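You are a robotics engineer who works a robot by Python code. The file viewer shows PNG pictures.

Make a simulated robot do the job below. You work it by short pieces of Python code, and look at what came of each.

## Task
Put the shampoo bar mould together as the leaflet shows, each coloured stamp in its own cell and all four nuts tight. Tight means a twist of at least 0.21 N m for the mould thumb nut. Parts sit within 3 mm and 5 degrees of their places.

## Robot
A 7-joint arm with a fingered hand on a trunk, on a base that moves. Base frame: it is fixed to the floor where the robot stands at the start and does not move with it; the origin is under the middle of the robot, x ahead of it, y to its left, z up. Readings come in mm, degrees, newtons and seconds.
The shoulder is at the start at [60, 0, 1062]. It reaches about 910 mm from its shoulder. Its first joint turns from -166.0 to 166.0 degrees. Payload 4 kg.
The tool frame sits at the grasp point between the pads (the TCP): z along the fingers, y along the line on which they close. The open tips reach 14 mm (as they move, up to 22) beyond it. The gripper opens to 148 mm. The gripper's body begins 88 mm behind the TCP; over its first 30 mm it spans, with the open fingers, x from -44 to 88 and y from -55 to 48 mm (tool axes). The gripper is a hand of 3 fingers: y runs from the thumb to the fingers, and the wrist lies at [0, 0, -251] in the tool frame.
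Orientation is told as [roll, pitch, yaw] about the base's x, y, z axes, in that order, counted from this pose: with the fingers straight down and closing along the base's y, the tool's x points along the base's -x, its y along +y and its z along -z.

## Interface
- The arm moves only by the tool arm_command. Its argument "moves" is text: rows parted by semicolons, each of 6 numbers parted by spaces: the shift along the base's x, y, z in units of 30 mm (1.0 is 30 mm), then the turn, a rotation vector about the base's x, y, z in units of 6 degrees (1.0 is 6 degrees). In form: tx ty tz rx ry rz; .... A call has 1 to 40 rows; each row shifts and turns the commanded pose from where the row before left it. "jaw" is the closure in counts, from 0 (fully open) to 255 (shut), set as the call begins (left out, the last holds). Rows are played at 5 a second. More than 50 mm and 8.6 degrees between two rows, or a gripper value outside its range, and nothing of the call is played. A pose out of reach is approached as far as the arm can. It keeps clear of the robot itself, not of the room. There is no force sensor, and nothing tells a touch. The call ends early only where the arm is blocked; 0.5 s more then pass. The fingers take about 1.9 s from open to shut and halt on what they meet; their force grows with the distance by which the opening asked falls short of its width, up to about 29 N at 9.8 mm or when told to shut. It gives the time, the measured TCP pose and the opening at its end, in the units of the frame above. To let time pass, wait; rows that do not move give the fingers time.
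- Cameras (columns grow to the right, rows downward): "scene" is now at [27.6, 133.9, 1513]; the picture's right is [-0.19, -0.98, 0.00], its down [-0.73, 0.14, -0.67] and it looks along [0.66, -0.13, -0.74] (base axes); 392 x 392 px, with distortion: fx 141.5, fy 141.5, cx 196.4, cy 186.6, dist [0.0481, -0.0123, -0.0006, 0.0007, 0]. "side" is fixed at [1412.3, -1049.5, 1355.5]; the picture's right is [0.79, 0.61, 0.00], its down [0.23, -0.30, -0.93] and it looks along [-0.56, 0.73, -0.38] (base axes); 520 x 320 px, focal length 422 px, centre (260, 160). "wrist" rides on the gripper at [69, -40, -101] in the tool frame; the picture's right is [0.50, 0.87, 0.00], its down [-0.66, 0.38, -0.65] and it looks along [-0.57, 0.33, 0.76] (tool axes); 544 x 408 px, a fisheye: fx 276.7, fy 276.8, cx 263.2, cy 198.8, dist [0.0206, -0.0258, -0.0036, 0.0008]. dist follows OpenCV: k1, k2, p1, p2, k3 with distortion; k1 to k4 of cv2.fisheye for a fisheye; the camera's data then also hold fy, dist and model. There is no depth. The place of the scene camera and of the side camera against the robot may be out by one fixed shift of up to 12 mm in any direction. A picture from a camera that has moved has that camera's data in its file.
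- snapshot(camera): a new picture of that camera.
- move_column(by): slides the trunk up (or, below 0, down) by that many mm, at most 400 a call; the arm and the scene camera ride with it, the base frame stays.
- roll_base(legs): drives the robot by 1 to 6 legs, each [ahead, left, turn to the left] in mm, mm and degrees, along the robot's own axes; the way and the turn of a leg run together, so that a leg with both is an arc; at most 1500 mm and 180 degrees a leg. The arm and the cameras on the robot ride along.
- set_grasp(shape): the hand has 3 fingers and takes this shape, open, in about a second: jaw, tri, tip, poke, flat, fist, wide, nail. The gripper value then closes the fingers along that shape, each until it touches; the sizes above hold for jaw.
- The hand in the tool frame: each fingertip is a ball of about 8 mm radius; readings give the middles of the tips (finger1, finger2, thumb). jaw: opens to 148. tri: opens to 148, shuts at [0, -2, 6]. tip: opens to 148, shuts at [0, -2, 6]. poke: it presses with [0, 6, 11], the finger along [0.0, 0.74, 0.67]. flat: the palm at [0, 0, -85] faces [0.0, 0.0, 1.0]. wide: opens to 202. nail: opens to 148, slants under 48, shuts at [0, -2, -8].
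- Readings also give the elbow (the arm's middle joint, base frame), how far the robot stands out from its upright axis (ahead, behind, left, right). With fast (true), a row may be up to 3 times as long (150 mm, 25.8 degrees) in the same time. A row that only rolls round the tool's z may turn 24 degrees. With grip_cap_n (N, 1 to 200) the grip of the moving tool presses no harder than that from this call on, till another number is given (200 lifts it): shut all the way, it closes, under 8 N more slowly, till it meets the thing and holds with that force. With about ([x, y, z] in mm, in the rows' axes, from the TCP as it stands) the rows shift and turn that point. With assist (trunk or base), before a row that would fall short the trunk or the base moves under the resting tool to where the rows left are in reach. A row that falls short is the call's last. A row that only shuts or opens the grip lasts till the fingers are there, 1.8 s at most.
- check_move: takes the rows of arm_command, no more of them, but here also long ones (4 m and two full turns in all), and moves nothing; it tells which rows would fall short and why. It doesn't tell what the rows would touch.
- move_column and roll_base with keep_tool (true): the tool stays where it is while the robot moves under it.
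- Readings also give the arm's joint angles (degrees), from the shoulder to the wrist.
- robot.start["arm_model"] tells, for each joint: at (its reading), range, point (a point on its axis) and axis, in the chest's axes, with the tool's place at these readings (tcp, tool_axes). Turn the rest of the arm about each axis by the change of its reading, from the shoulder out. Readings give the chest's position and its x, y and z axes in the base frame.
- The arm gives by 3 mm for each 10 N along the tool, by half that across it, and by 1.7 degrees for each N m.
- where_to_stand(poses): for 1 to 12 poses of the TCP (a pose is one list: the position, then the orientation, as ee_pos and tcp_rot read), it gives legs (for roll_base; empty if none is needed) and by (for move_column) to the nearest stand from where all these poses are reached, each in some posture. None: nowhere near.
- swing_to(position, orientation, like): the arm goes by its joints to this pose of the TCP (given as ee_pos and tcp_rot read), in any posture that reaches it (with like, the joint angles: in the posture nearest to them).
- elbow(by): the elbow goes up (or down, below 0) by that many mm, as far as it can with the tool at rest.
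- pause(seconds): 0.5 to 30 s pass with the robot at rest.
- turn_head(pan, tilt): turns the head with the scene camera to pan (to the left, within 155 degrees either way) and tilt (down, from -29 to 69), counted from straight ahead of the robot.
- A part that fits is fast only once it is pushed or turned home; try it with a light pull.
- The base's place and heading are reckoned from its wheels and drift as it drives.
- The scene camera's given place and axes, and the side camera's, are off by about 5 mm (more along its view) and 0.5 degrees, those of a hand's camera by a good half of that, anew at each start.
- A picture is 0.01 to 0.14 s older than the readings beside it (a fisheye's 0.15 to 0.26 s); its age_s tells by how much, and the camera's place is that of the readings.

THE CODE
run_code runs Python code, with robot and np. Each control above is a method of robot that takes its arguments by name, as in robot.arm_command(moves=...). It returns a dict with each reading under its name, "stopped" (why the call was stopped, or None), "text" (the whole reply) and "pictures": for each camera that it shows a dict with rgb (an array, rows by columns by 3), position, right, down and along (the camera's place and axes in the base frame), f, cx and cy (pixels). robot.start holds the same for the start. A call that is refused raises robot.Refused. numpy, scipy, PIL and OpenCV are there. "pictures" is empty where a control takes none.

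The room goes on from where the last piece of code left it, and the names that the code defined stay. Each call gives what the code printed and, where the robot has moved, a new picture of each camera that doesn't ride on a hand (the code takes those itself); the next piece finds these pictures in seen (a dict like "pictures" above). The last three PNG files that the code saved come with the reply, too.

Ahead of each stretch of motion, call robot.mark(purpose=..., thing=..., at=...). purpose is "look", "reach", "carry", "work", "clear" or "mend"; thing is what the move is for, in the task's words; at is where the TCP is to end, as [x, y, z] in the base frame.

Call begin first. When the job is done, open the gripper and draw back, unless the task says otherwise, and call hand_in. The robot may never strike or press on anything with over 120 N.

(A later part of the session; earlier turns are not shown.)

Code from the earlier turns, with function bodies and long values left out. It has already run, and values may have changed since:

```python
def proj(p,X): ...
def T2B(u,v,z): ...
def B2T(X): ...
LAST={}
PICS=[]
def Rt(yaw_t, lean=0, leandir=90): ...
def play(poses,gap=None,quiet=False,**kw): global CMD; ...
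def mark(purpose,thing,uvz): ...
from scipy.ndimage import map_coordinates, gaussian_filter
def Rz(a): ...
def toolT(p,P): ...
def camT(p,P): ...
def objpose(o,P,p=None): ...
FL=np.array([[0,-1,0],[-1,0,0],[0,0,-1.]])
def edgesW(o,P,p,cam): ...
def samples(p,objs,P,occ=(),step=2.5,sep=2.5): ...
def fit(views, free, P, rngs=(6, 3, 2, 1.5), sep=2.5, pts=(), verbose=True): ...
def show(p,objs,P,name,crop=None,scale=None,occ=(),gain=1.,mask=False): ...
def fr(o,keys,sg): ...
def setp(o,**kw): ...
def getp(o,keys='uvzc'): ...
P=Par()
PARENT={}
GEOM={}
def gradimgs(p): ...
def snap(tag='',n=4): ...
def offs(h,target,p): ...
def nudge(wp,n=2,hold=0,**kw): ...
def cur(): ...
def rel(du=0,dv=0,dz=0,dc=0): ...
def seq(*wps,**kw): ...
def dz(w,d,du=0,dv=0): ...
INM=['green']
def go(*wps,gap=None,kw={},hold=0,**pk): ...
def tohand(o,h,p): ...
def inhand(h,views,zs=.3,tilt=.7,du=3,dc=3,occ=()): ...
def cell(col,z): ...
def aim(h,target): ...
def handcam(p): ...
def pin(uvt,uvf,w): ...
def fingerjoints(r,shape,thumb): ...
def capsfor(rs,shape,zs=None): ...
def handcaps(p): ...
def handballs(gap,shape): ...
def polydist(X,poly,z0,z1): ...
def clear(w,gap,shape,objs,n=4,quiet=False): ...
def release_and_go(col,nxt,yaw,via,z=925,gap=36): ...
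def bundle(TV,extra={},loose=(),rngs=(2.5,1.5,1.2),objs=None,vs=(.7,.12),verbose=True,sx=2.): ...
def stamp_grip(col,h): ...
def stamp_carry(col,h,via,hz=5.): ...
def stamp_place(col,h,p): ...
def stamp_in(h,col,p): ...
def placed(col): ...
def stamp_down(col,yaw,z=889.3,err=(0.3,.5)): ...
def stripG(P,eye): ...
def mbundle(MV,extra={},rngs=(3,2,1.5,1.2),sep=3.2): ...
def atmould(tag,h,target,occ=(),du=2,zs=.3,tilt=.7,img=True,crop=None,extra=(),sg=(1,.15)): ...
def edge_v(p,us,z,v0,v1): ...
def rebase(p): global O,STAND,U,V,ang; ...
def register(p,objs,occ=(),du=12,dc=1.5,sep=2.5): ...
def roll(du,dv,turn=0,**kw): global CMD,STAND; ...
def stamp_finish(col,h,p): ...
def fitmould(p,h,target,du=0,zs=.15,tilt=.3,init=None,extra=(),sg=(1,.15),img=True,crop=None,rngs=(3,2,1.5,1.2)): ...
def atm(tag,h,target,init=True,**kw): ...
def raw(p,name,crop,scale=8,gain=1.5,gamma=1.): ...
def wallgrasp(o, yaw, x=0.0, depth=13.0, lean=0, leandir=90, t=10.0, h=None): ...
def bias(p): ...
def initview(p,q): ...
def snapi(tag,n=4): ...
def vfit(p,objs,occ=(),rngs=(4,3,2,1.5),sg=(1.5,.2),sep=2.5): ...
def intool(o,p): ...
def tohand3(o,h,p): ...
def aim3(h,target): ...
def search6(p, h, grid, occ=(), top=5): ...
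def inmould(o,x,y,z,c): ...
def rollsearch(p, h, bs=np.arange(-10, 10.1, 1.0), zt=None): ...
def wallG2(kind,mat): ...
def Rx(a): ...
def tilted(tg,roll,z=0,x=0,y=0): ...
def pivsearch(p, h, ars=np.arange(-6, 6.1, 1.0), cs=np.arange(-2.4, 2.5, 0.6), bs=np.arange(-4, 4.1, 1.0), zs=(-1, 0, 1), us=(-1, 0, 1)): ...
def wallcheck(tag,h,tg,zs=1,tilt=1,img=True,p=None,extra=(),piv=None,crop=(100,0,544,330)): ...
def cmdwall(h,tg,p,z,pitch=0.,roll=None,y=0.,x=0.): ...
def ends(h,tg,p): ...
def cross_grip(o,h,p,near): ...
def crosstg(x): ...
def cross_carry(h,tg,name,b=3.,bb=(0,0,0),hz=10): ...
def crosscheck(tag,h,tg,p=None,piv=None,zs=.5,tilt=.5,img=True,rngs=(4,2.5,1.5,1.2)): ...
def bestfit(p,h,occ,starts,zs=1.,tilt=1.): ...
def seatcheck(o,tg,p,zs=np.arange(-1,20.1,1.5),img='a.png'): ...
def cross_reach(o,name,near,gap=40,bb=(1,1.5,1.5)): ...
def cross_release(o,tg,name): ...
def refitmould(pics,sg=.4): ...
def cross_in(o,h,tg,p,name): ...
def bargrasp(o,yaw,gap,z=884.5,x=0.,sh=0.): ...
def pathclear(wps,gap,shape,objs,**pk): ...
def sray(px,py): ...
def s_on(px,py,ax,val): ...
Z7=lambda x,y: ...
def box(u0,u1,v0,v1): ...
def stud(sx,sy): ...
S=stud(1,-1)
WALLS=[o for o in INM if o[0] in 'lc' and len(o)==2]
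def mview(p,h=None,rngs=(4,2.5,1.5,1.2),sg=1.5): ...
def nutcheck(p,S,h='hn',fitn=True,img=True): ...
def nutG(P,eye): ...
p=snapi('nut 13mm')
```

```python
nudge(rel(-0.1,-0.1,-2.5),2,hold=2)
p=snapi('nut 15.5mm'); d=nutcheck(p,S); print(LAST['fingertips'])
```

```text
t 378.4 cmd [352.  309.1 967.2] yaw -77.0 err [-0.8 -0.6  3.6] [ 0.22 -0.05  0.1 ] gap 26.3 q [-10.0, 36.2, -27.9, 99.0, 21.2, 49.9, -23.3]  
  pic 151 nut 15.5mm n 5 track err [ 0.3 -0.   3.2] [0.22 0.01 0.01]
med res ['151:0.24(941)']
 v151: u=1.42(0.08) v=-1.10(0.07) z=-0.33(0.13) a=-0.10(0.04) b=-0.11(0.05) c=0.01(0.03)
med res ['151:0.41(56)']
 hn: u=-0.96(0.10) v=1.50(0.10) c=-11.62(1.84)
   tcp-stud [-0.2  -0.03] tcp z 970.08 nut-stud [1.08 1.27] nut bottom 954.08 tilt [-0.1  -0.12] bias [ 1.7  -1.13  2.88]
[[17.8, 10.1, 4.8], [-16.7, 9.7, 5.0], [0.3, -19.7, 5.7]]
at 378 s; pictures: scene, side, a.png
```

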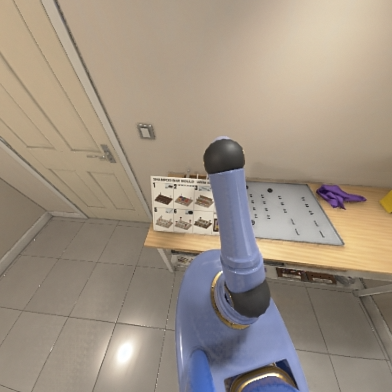

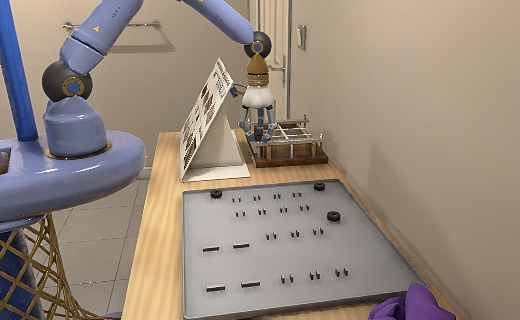

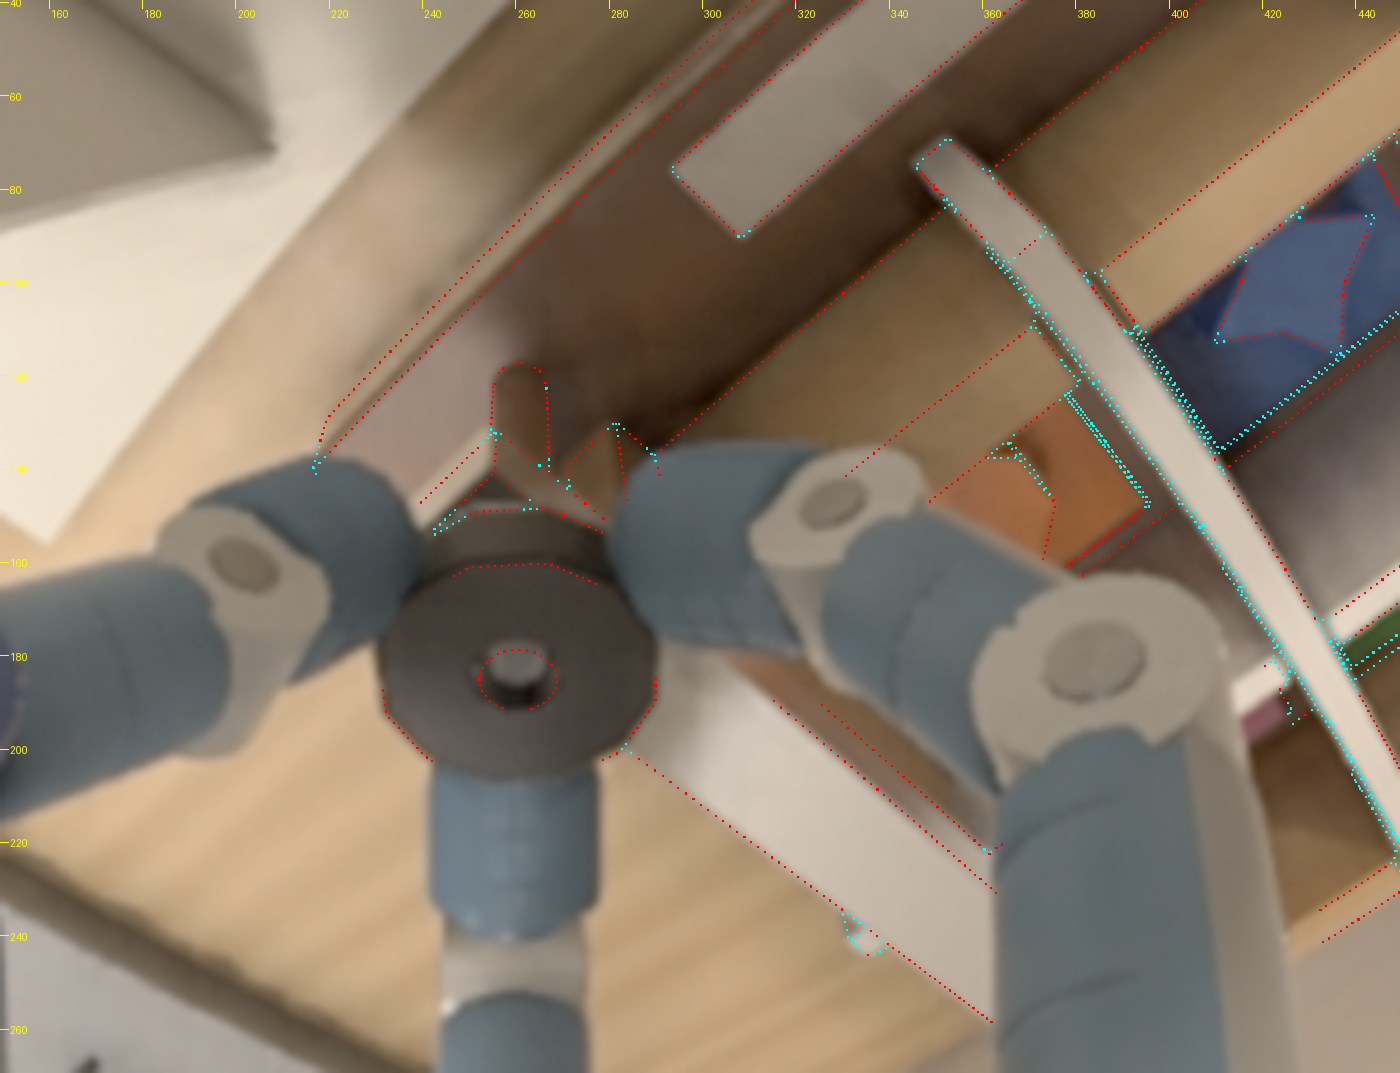

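```python
def rollrows(deg,vmax=23.5,acc=12):
    for n in range(1,60):
        st=np.array([min(vmax,acc*(k+.8),acc*(n-k-.2)) for k in range(n)])
        if st.sum()>=abs(deg): break
    return np.cumsum(st*deg/st.sum())
def twist(deg,hold=1,vmax=23.5,acc=12,**kw):
    t,R=CMD; ps=[(t,Rz(a)@R) for a in rollrows(deg,vmax,acc)]
    return play(ps+[ps[-1]]*hold,**kw)
print(CMD[1][:,2])
mark('work','thumb nut 1 (front right)',cur()[:3])
twist(-190,hold=2)
p=snapi('after stroke 1'); d=nutcheck(p,S,img=False); print(LAST['fingertips'])
show(p,['base','studs','strip','hn']+INM,P,'a.png',crop=(60,0,480,320),gain=1.5)
```

```text
[ 0.  0. -1.]
t 380.9 cmd [352.  309.1 967.2] yaw 93.0 err [ 0.5 -0.   2.5] [0.09 0.11 0.1 ] gap 26.9 q [-33.6, 55.4, -67.8, 99.0, 56.2, 66.6, 142.4]  
  pic 152 after stroke 1 n 5 track err [ 1.4 -0.1  1.9] [0.13 0.03 0.11]
med res ['152:0.21(1355)']
 v152: u=0.67(0.04) v=-1.05(0.06) z=0.44(0.09) a=0.01(0.03) b=-0.11(0.03) c=0.51(0.02)
med res ['152:0.12(53)']
 hn: u=-0.69(0.09) v=1.81(0.09) c=-11.87(1.58)
   tcp-stud [ 0.12 -0.07] tcp z 969.54 nut-stud [-1.62 -0.83] nut bottom 953.54 tilt [-0.08 -0.14] bias [ 2.02 -1.17  2.34]
[[17.0, 9.9, 4.7], [-17.9, 9.7, 5.3], [0.3, -19.7, 5.7]]
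at 381 s; pictures: scene, side, a.png
```

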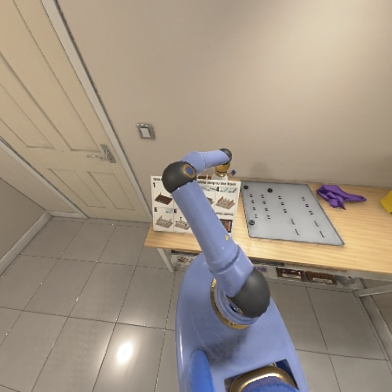

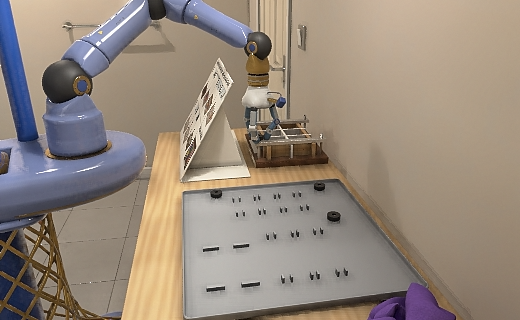

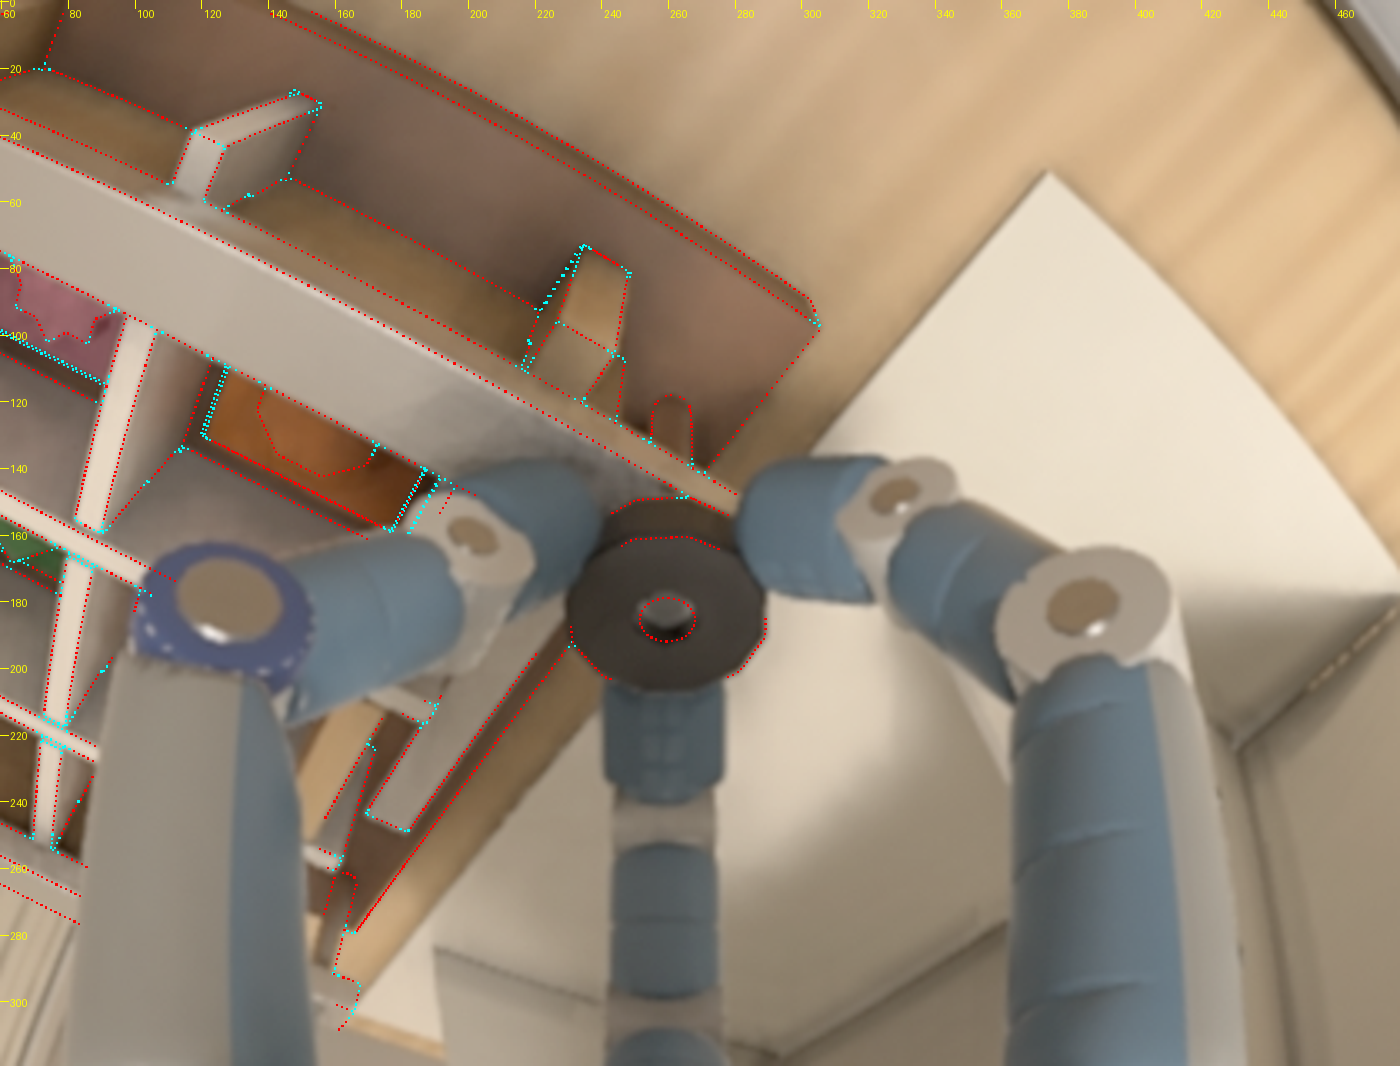

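```python
def newnut(o,sx,sy,z=56.):
    PARENT[o]='base'; GEOM[o]=nutG; setp(o,u=sx*P['mb.sx'],v=sy*P['mb.sy'],z=z,a=0,b=0,c=0)
def nutz(p,o,verbose=True):
    # height of nut (bottom over bar top) and its turn (mod 30), held on the stud's axis
    best=None; G=gradimgs(p); cam=camT(p,P); z0=P[o+'.z']
    for c in np.arange(0,30,6.):
        P[o+'.c']=c; P[o+'.z']=z0
        fit([(p,[o],[])],{o+'.z':3,o+'.c':5},P,rngs=(3,2,1.5,1.2),verbose=False)
        allo,A,k=samples(p,[o],P,(),sep=0); A=A[k]; E=edgesW(o,P,p,cam); ix=A[:,1].astype(int); X=E[ix,0]+A[:,2:3]*(E[ix,1]-E[ix,0]); uv=proj(cam,X); n=np.stack([-A[:,6],A[:,5]],1)
        g=[map_coordinates(x,[uv[:,1],uv[:,0]],order=1) for x in G]; e=np.sqrt(np.maximum(g[0]*n[:,0]**2+2*g[1]*n[:,0]*n[:,1]+g[2]*n[:,1]**2,0)); s_=(e/(e+.04)).mean()
        if best is None or s_>best[0]: best=(s_,P[o+'.z'],P[o+'.c'])
    P[o+'.z'],P[o+'.c']=best[1:]; t,R=toolT(p,P)
    if verbose: print('   %s pic %d: gap to bar %.2f  c %.1f  in-hand c %.1f  z in hand %.2f score %.2f'%(o,p['id'],best[1]-50.25,best[2]%30,(best[2]-np.degrees(np.arctan2((R@FL)[1,0],(R@FL)[0,0]))+15)%30-15,best[1]+P['base.z']+(0 if P['base.z']>800 else 0)-t[2] if False else objpose(o,P,p)[0][2]-t[2],best[0]))
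    return best[1]-50.25
newnut('nFR',1,-1,60)
for i in (149,150,151,152): nutz(PICS[i],'nFR')
show(p,['nFR','studs'],P,'a.png',crop=(210,125,310,225),gain=2.2)
```

```text
nFR pic 149: gap to bar 8.23  c 29.9  in-hand c -13.1  z in hand -15.79 score 0.62
   nFR pic 150: gap to bar 6.27  c 1.6  in-hand c -11.4  z in hand -14.60 score 0.59
   nFR pic 151: gap to bar 6.33  c 8.7  in-hand c -4.3  z in hand -13.98 score 0.61
   nFR pic 152: gap to bar 6.69  c 16.7  in-hand c 13.1  z in hand -13.08 score 0.59
at 381 s; pictures: a.png
```

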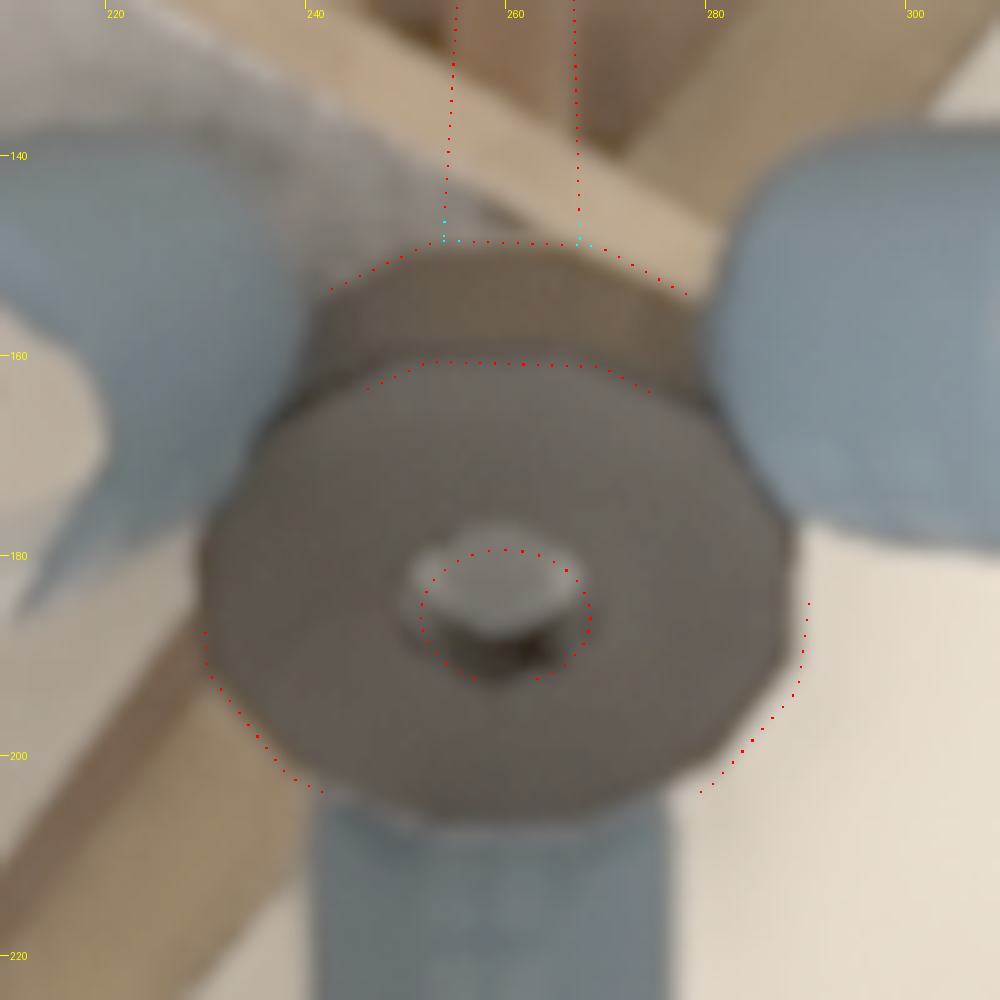

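```python
def windback(deg,gap=37,dzz=0.):
    t,R=CMD; ps=[(t,R),(t+[0,0,dzz],R)]; t=t+[0,0,dzz]
    ps+=[(t,Rz(a)@R) for a in rollrows(deg)]
    return play(ps+[ps[-1]],gap)
def griptwist(deg,cap=10,push=0.,hold=1,n0=3,**kw):
    t,R=CMD; ps=[(t,R)]*n0; t=t+[0,0,-push]; ps+=[(t,R)]
    ps+=[(t,Rz(a)@R) for a in rollrows(deg,**kw)]
    return play(ps+[ps[-1]]*hold,0,grip_cap_n=cap)
def nutlook(tag,o,S,img=True):
    p=snapi(tag); mview(p,o); g=nutz(p,o); t,R=toolT(p,P); print('   tcp-stud',(t-S)[:2].round(2),'z %.2f'%t[2],LAST['fingertips'])
    if img: show(p,['base','studs','strip',o]+INM,P,'a.png',crop=(150,70,400,270),gain=1.7); raw(p,'b.png',(215,140,305,220),12,2.2,1)
    return p
clear((S[0],S[1],968,Rt(-70)),37,'jaw',['barA','c1'])
windback(197,dzz=1.0)
pA=nutlook('free 1','nFR',S)
```

```text
clear [(5.4, 'barA', 'f1.2'), (13.1, 'leaf', 'cam'), (16.1, 'leaf', 'cam'), (17.6, 'c1', 'f1.2')]
t 384.5 cmd [352.  309.1 968.2] yaw -70.0 err [ 0.8 -0.4  1.3] [0.34 0.23 0.1 ] gap 37.2 q [-8.7, 35.9, -26.2, 99.3, 20.2, 49.3, -29.8]  
  pic 153 free 1 n 5 track err [ 1.9 -0.5  0.8] [0.26 0.23 0.12]
med res ['153:0.57(365)']
 v153: u=1.31(0.13) v=0.41(0.12) z=-0.44(0.22) a=0.05(0.08) b=-0.22(0.09) c=0.60(0.06)
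   nFR pic 153: gap to bar 7.34  c 16.3  in-hand c -4.4  z in hand -11.41 score 0.61
   tcp-stud [1.33 0.98] z 968.52 [[23.6, 12.9, 4.3], [-22.3, 13.5, 6.9], [-0.3, -25.8, 5.8]]
at 385 s; pictures: scene, side, a.png, b.png
```

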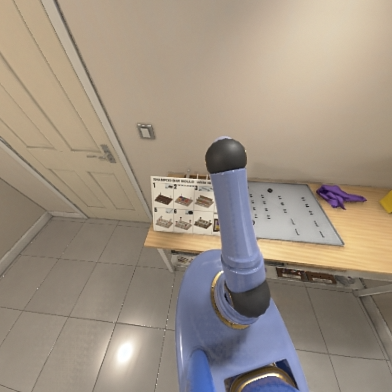

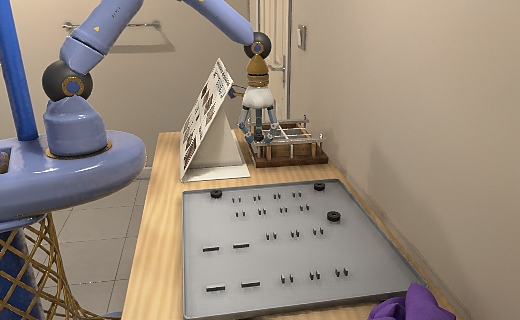

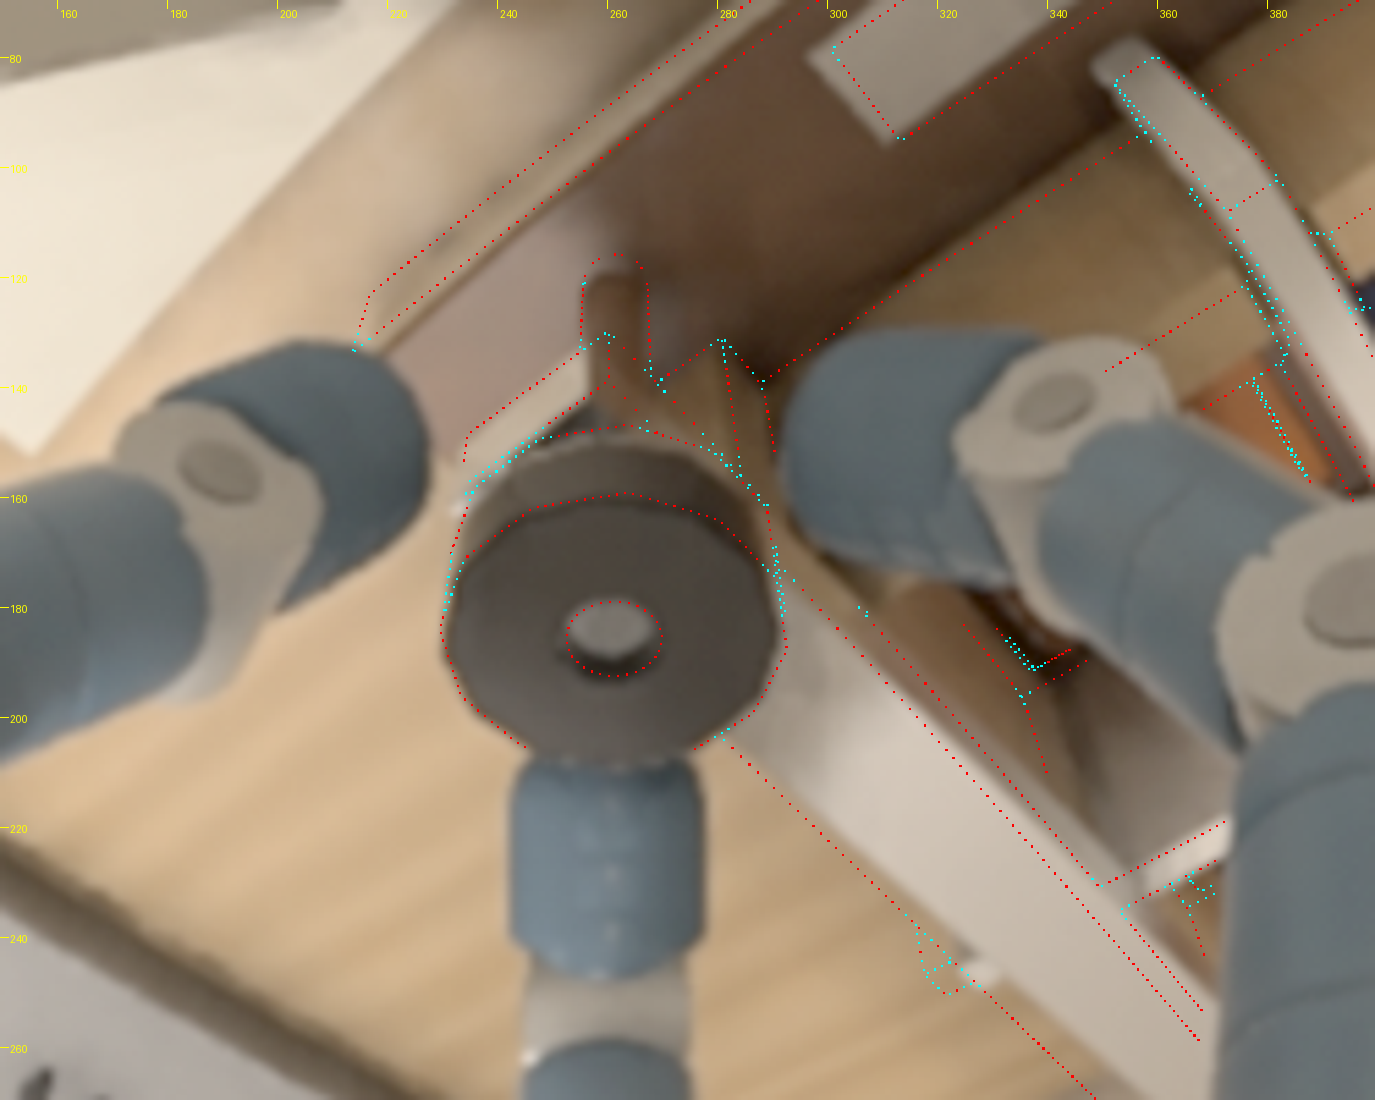

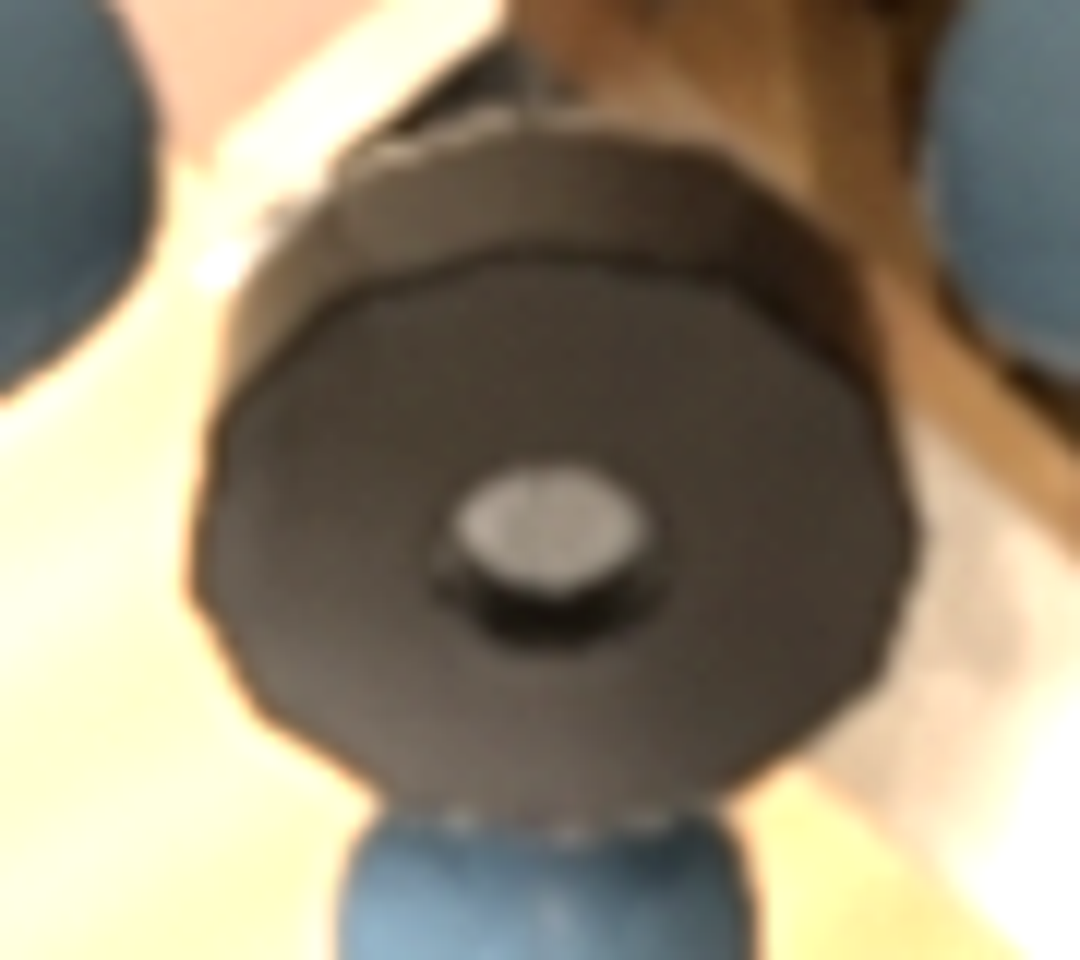

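```python
base0=getp('base','uvzc').copy(); print(base0)
p=pA; n='v%d'%p['id']
for k in 'uvzabc': P[n+'.'+k]=np.mean([P['v%d.%s'%(i,k)] for i in (148,149,150,151)])
OBJ=lambda:['base','studs','strip','barA','barB']+WALLS
def basesearch(p,du=5,dc=4,occ=()):
    objs=OBJ(); G=gradimgs(p)
    for it,(du_,dc_,st) in enumerate(((du,dc,1.25),(1.2,.5,.4))):
        allo,A,k=samples(p,objs,P,occ,sep=0); A=A[k]; cam=camT(p,P); X=np.zeros((len(A),3))
        for oi in np.unique(A[:,0]).astype(int):
            E=edgesW(allo[oi],P,p,cam); kk=A[:,0]==oi; ix=A[kk,1].astype(int); X[kk]=E[ix,0]+A[kk,2:3]*(E[ix,1]-E[ix,0])
        n=np.stack([-A[:,6],A[:,5]],1); t0=toolT(p,P)[0]; ds=np.arange(-du_,du_+.01,st); D=np.array([[a,b,0] for a in ds for b in ds]); best=(-1,)
        Gs=[gaussian_filter(x,1. if it==0 else .01) for x in G]
        for c_ in np.linspace(-dc_,dc_,int(2*dc_/(.5 if it==0 else .17))+1):
            Y=((X-t0)@Rz(c_).T+t0)[None]+D[:,None]; uv=proj(cam,Y.reshape(-1,3))
            gg=[map_coordinates(x,[uv[:,1],uv[:,0]],order=1).reshape(len(D),-1) for x in Gs]
            e=np.sqrt(np.maximum(gg[0]*n[:,0]**2+2*gg[1]*n[:,0]*n[:,1]+gg[2]*n[:,1]**2,0)); sc_=(e/(e+.04)).mean(1); i=sc_.argmax()
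            if sc_[i]>best[0]: best=(sc_[i],D[i],c_)
        b=np.array([P['base.u'],P['base.v'],0]); b=Rz(best[2])@(b-t0*[1,1,0])+t0*[1,1,0]+best[1]; setp('base',u=b[0],v=b[1],c=P['base.c']+best[2])
    n='v%d'%p['id']; pr={n+'.'+x:P[n+'.'+x] for x in 'uvzabc'}
    fit([(p,objs,list(occ)+[o for o in INM if o not in objs])],{**fr('base','uv',3),'base.c':1,n+'.z':1,**fr(n,'ab',.12)},P,rngs=(2.5,1.5,1.2),sep=2.5,prior0=pr,verbose=False)
    print('   base',getp('base','uvc').round(2),'score %.2f'%best[0])
basesearch(p,occ=['nFR'])
S=stud(1,-1); print(S, toolT(p,P)[0]); nutz(p,'nFR')
show(p,['base','studs','strip','nFR']+INM,P,'a.png',gain=1.5)
```

```text
[255.27 403.16 899.52  -0.21]
   base [251.49 396.94   3.07] score 0.63
[355.4  307.59 899.52] [355.1  307.28 968.39]
   nFR pic 153: gap to bar 5.82  c 20.9  in-hand c 0.8  z in hand -12.81 score 0.66
at 385 s; pictures: a.png
```

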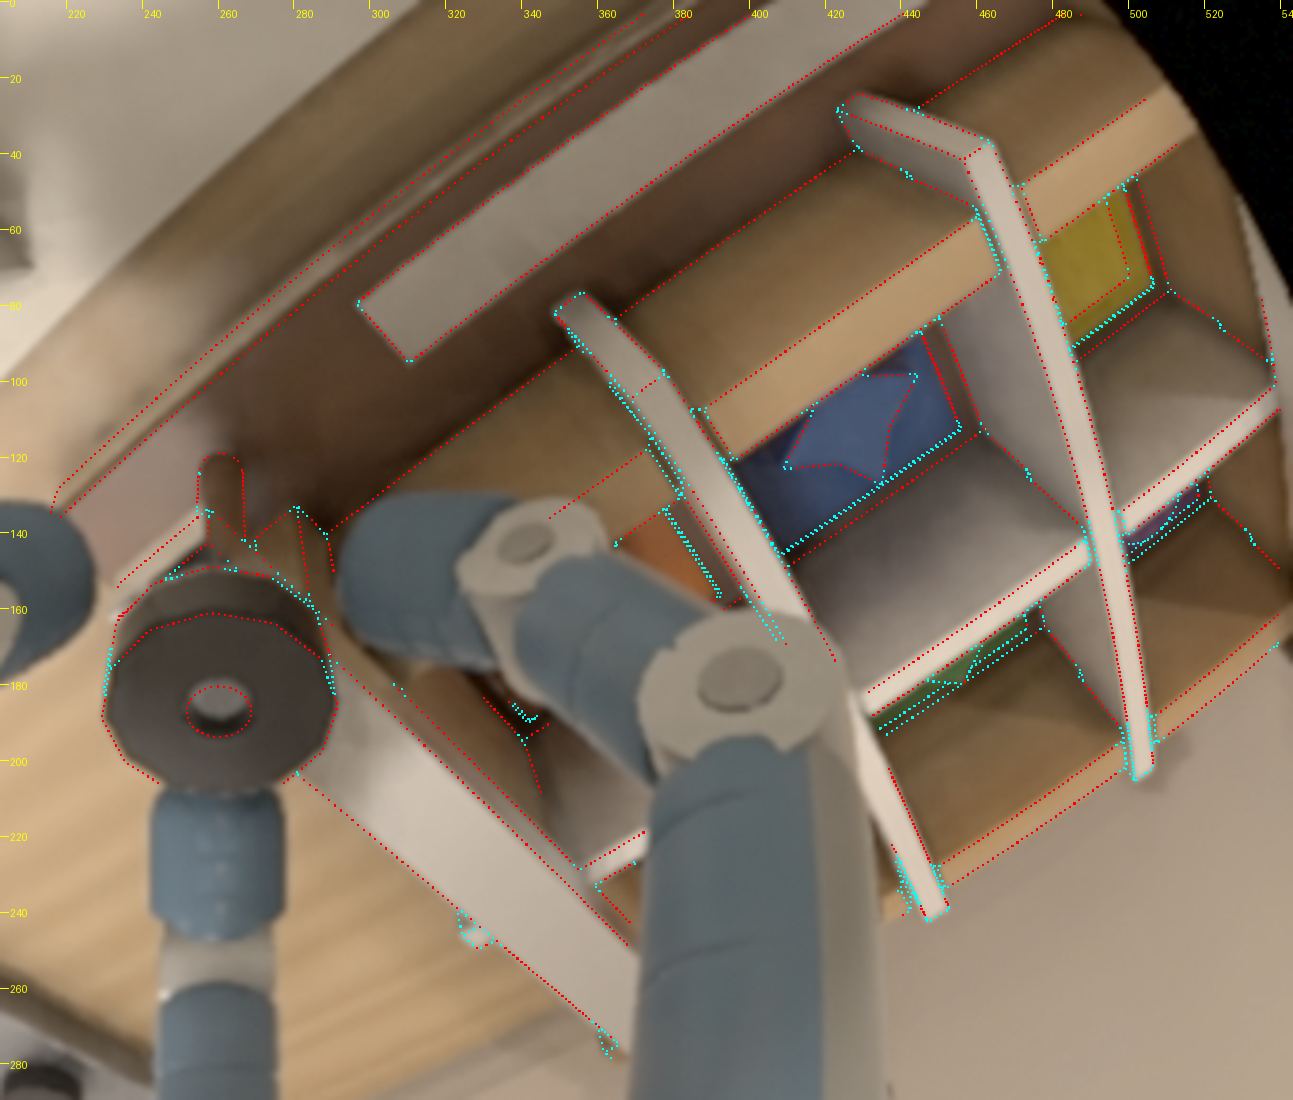

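```python
def rollto(t,R,deg,vmax=20,acc=9): return [(t,Rz(a)@R) for a in rollrows(deg,vmax,acc)]
def atz(z,du=0,dv=0):
    a=B2T(CMD[0]); return T2B(a[0]+du,a[1]+dv,z)
def stroke(z,deg,cap=10,du=0,dv=0,hold=1,**kw):
    # come down open, shut, turn
    R=CMD[1]; t=atz(z,du,dv)
    if np.linalg.norm(t-CMD[0])>.2: play([(t,R)],quiet=True)
    ps=[(t,R)]*3+rollto(t,R,deg,**kw)
    return play(ps+[ps[-1]]*hold,0,grip_cap_n=cap)
def back(deg,z,gap=41,hold=1,**kw):
    t0,R=CMD; t=atz(z); ps=[(t0,R),(t0,R),(t,R)]+rollto(t,R,deg,**kw)
    return play(ps+[ps[-1]]*hold,gap)
stroke(970,-210,hold=2)
p=snapi('stroke 2'); n='v%d'%p['id']; initview(p,PICS[152]); P[n+'.c']=0.1
basesearch(p,du=3,dc=2,occ=['nFR']); S=stud(1,-1); nutz(p,'nFR'); print((toolT(p,P)[0]-S).round(2),LAST['fingertips'])
show(p,['base','studs','strip','nFR']+INM,P,'a.png',crop=(60,0,480,320),gain=1.5); raw(p,'b.png',(215,140,305,220),12,2.2,1)
```

```text
t 389.4 cmd [352.  309.1 970. ] yaw 80.0 err [ 0.4 -0.4  0.6] [0.12 0.08 0.1 ] gap 27.3 q [-34.4, 57.2, -69.8, 98.9, 58.3, 68.4, 154.4]  
  pic 154 stroke 2 n 5 track err [ 0.6 -0.7 -0.6] [0.04 0.12 0.09]
   base [254.6  401.9   -0.07] score 0.56
   nFR pic 154: gap to bar 6.15  c 28.8  in-hand c 8.6  z in hand -13.89 score 0.60
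[-0.17  0.34 70.29] [[18.5, 9.5, 5.2], [-18.2, 10.3, 6.0], [-0.4, -20.8, 5.3]]
at 389 s; pictures: scene, side, a.png, b.png
```

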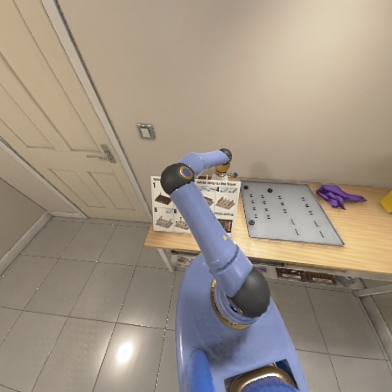

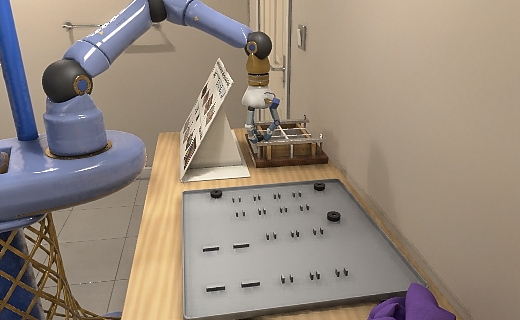

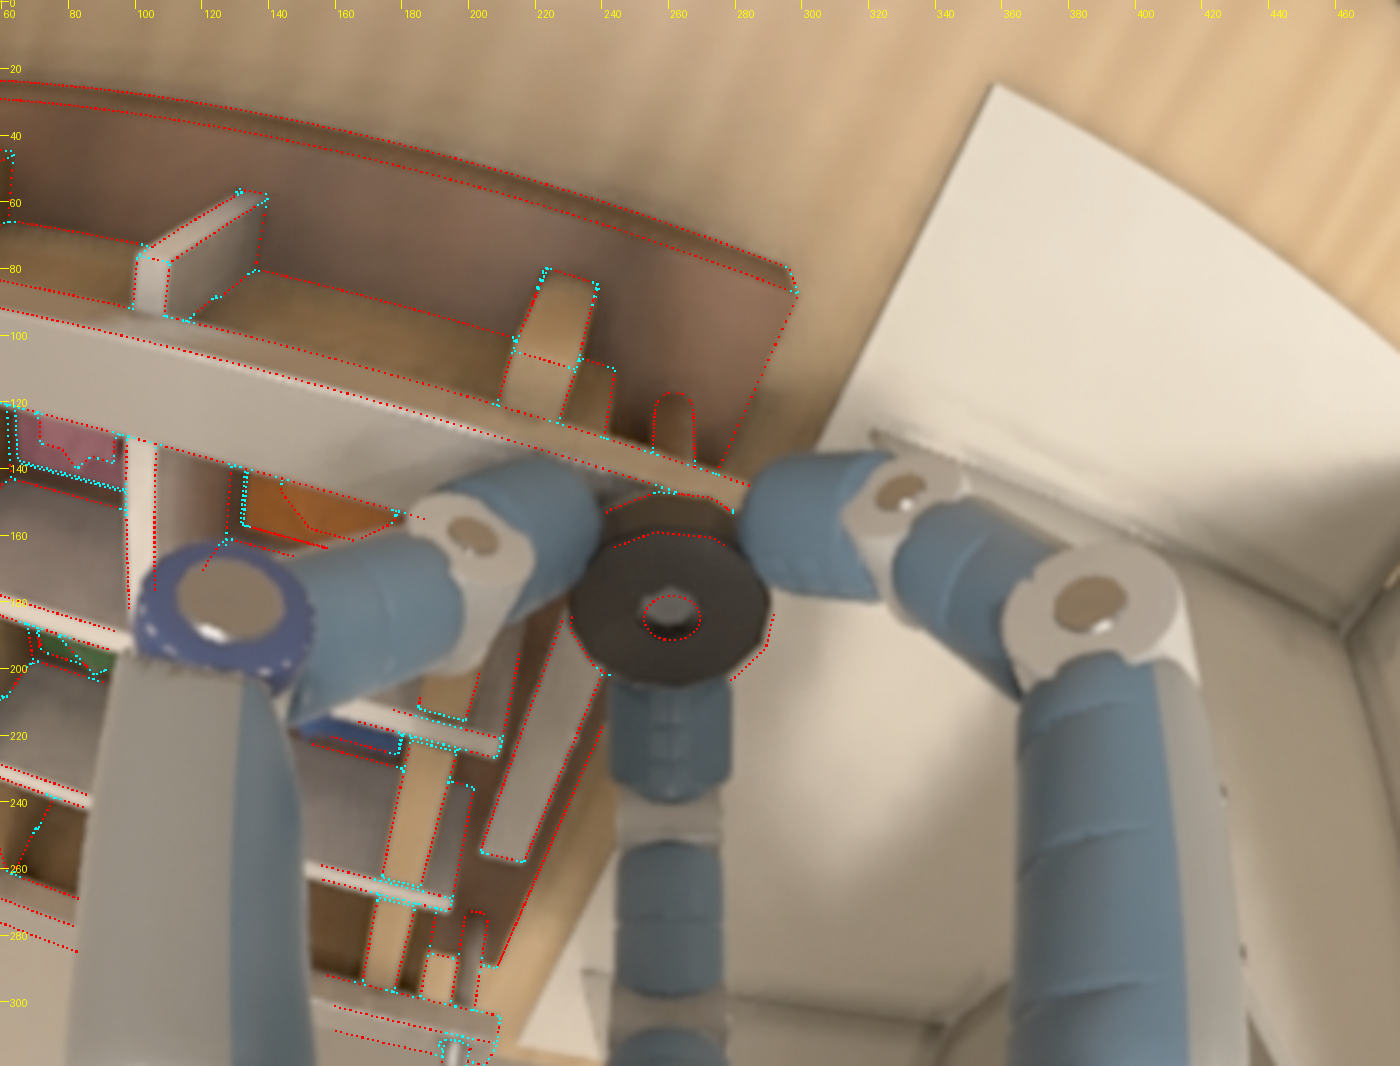

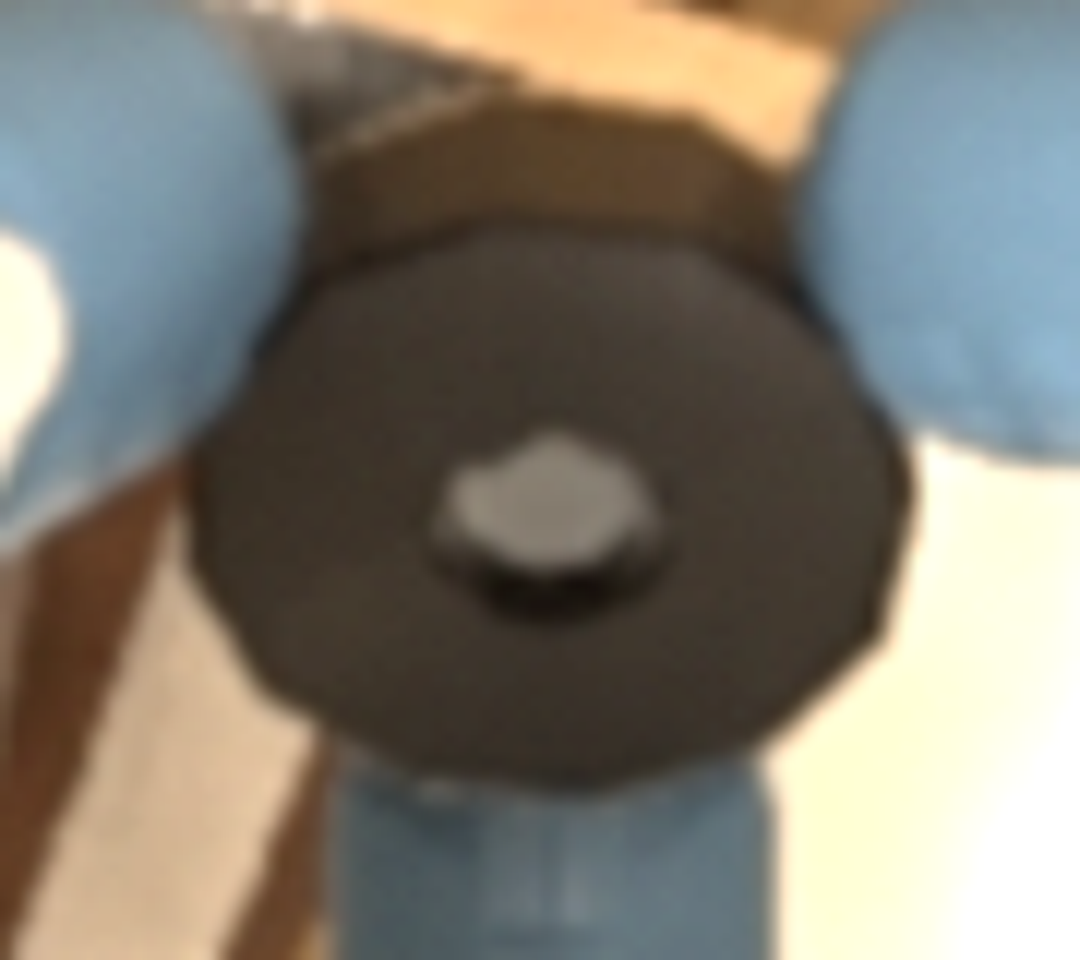

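```python
setp('base',u=base0[0],v=base0[1],c=base0[3]); S=stud(1,-1)
def stroke(z,deg,cap=10,du=0,dv=0,hold=2,n0=3,**kw):
    R=CMD[1]; t=atz(z,du,dv)
    ps=[(t,R)]*n0+rollto(t,R,deg,**kw)
    return play(ps+[ps[-1]]*hold,0,grip_cap_n=cap)
def back(deg,gap=39,hold=0,**kw):
    t,R=CMD; ps=[(t,R),(t,R)]+rollto(t,R,deg,**kw)
    return play(ps+[ps[-1]]*hold,gap)
def endlook(tag,o,S,ref,img=False):
    p=snap(tag); initview(p,ref); n='v%d'%p['id']; pr={n+'.'+x:P[n+'.'+x] for x in 'uvzabc'}
    fit([(p,OBJ(),[o]+[x for x in INM if x not in OBJ() and x!=o])],{**fr(n,'uvz',1.5),**fr(n,'ab',.15),**fr(n,'c',.5)},P,rngs=(4,2.5,1.5,1.2),sep=2.5,prior0=pr,verbose=False)
    g=nutz(p,o); t,R=toolT(p,P); print('   view',getp(n,'uvzc').round(2),'tcp-stud',(t-S)[:2].round(2),'z %.2f'%t[2],LAST['fingertips'])
    if img: show(p,['base','studs','strip',o]+[x for x in INM if x!=o],P,'a.png',crop=(60,0,480,320),gain=1.5); raw(p,'b.png',(215,140,305,220),12,2.2,1)
    return p,g
mview(p,'nFR'); nutz(p,'nFR'); pref=p
for k in range(3):
    back(212,vmax=23.5,acc=12)
    stroke(969.3-0.6*k,-212,vmax=23.5,acc=12)
    p,g=endlook('stroke %d'%(k+3),'nFR',S,pref,img=(k==2))
```

```text
med res ['154:0.21(1310)']
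 v154: u=1.12(0.05) v=-0.01(0.06) z=0.39(0.09) a=-0.08(0.04) b=0.02(0.03) c=-0.04(0.02)
   nFR pic 154: gap to bar 6.14  c 28.9  in-hand c 8.9  z in hand -13.90 score 0.60
t 393.3 cmd [352.  309.1 970. ] yaw -68.0 err [ 0.4 -0.7  1. ] [ 0.2  0.3 -0. ] gap 39.2 q [-8.7, 35.6, -26.0, 99.2, 20.0, 49.4, -31.5]  
t 397.6 cmd [352.  309.1 969.3] yaw 80.0 err [-0.8 -0.6  0.7] [-0.02 -0.1  -0.1 ] gap 24.7 q [-34.5, 56.8, -69.5, 99.0, 57.6, 67.9, 155.0]  
  pic 155 stroke 3 n 5 track err [-0.1 -0.6  0.5] [-0.01 -0.14 -0.08]
   nFR pic 155: gap to bar 5.44  c 1.1  in-hand c 11.1  z in hand -13.95 score 0.61
   view [ 1.83 -0.47 -0.6   0.05] tcp-stud [-0.2   0.01] z 969.15 [[16.8, 9.7, 6.2], [-16.1, 10.0, 6.2], [0.2, -19.4, 5.1]]
t 401.5 cmd [352.  309.1 969.3] yaw -68.0 err [ 0.6 -1.7 -0.8] [0.24 0.21 0.4 ] gap 39.1 q [-9.4, 35.9, -27.1, 99.4, 20.9, 49.4, -32.6]  
t 405.3 cmd [352.  309.1 968.7] yaw 80.0 err [-0.3 -1.1  0.2] [-0.02 -0.1  -0.3 ] gap 26.3 q [-34.8, 57.5, -70.2, 99.1, 58.6, 68.3, 154.7]  
  pic 156 stroke 4 n 5 track err [-0.1 -0.8 -0.1] [ 0.03 -0.06 -0.3 ]
   nFR pic 156: gap to bar 4.81  c 2.5  in-hand c 12.5  z in hand -13.73 score 0.63
   view [ 2.01 -0.17 -0.32  0.34] tcp-stud [0.04 0.12] z 968.30 [[17.5, 10.3, 5.2], [-18.2, 8.8, 5.7], [0.4, -20.0, 4.2]]
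t 409.4 cmd [352.  309.1 968.7] yaw -68.0 err [ 0.5 -0.4 -0.3] [ 0.02  0.22 -0.1 ] gap 39.1 q [-9.3, 36.0, -26.9, 99.2, 20.7, 49.7, -32.0]  
t 413.9 cmd [352.  309.1 968.1] yaw 80.0 err [ 0.4 -1.  -0.5] [-0.21 -0.06 -0.1 ] gap 25.0 q [-34.4, 57.5, -70.0, 98.7, 58.2, 68.6, 154.6]  
  pic 157 stroke 5 n 5 track err [ 1.  -0.5  0.2] [-0.23 -0.09 -0.03]
   nFR pic 157: gap to bar 4.08  c 2.4  in-hand c 12.3  z in hand -14.12 score 0.62
   view [ 1.25 -0.53 -0.3   0.08] tcp-stud [0.38 0.1 ] z 967.97 [[17.0, 10.1, 5.3], [-17.7, 10.4, 5.8], [-0.5, -19.9, 5.2]]
at 414 s; pictures: scene, side, a.png, b.png
```

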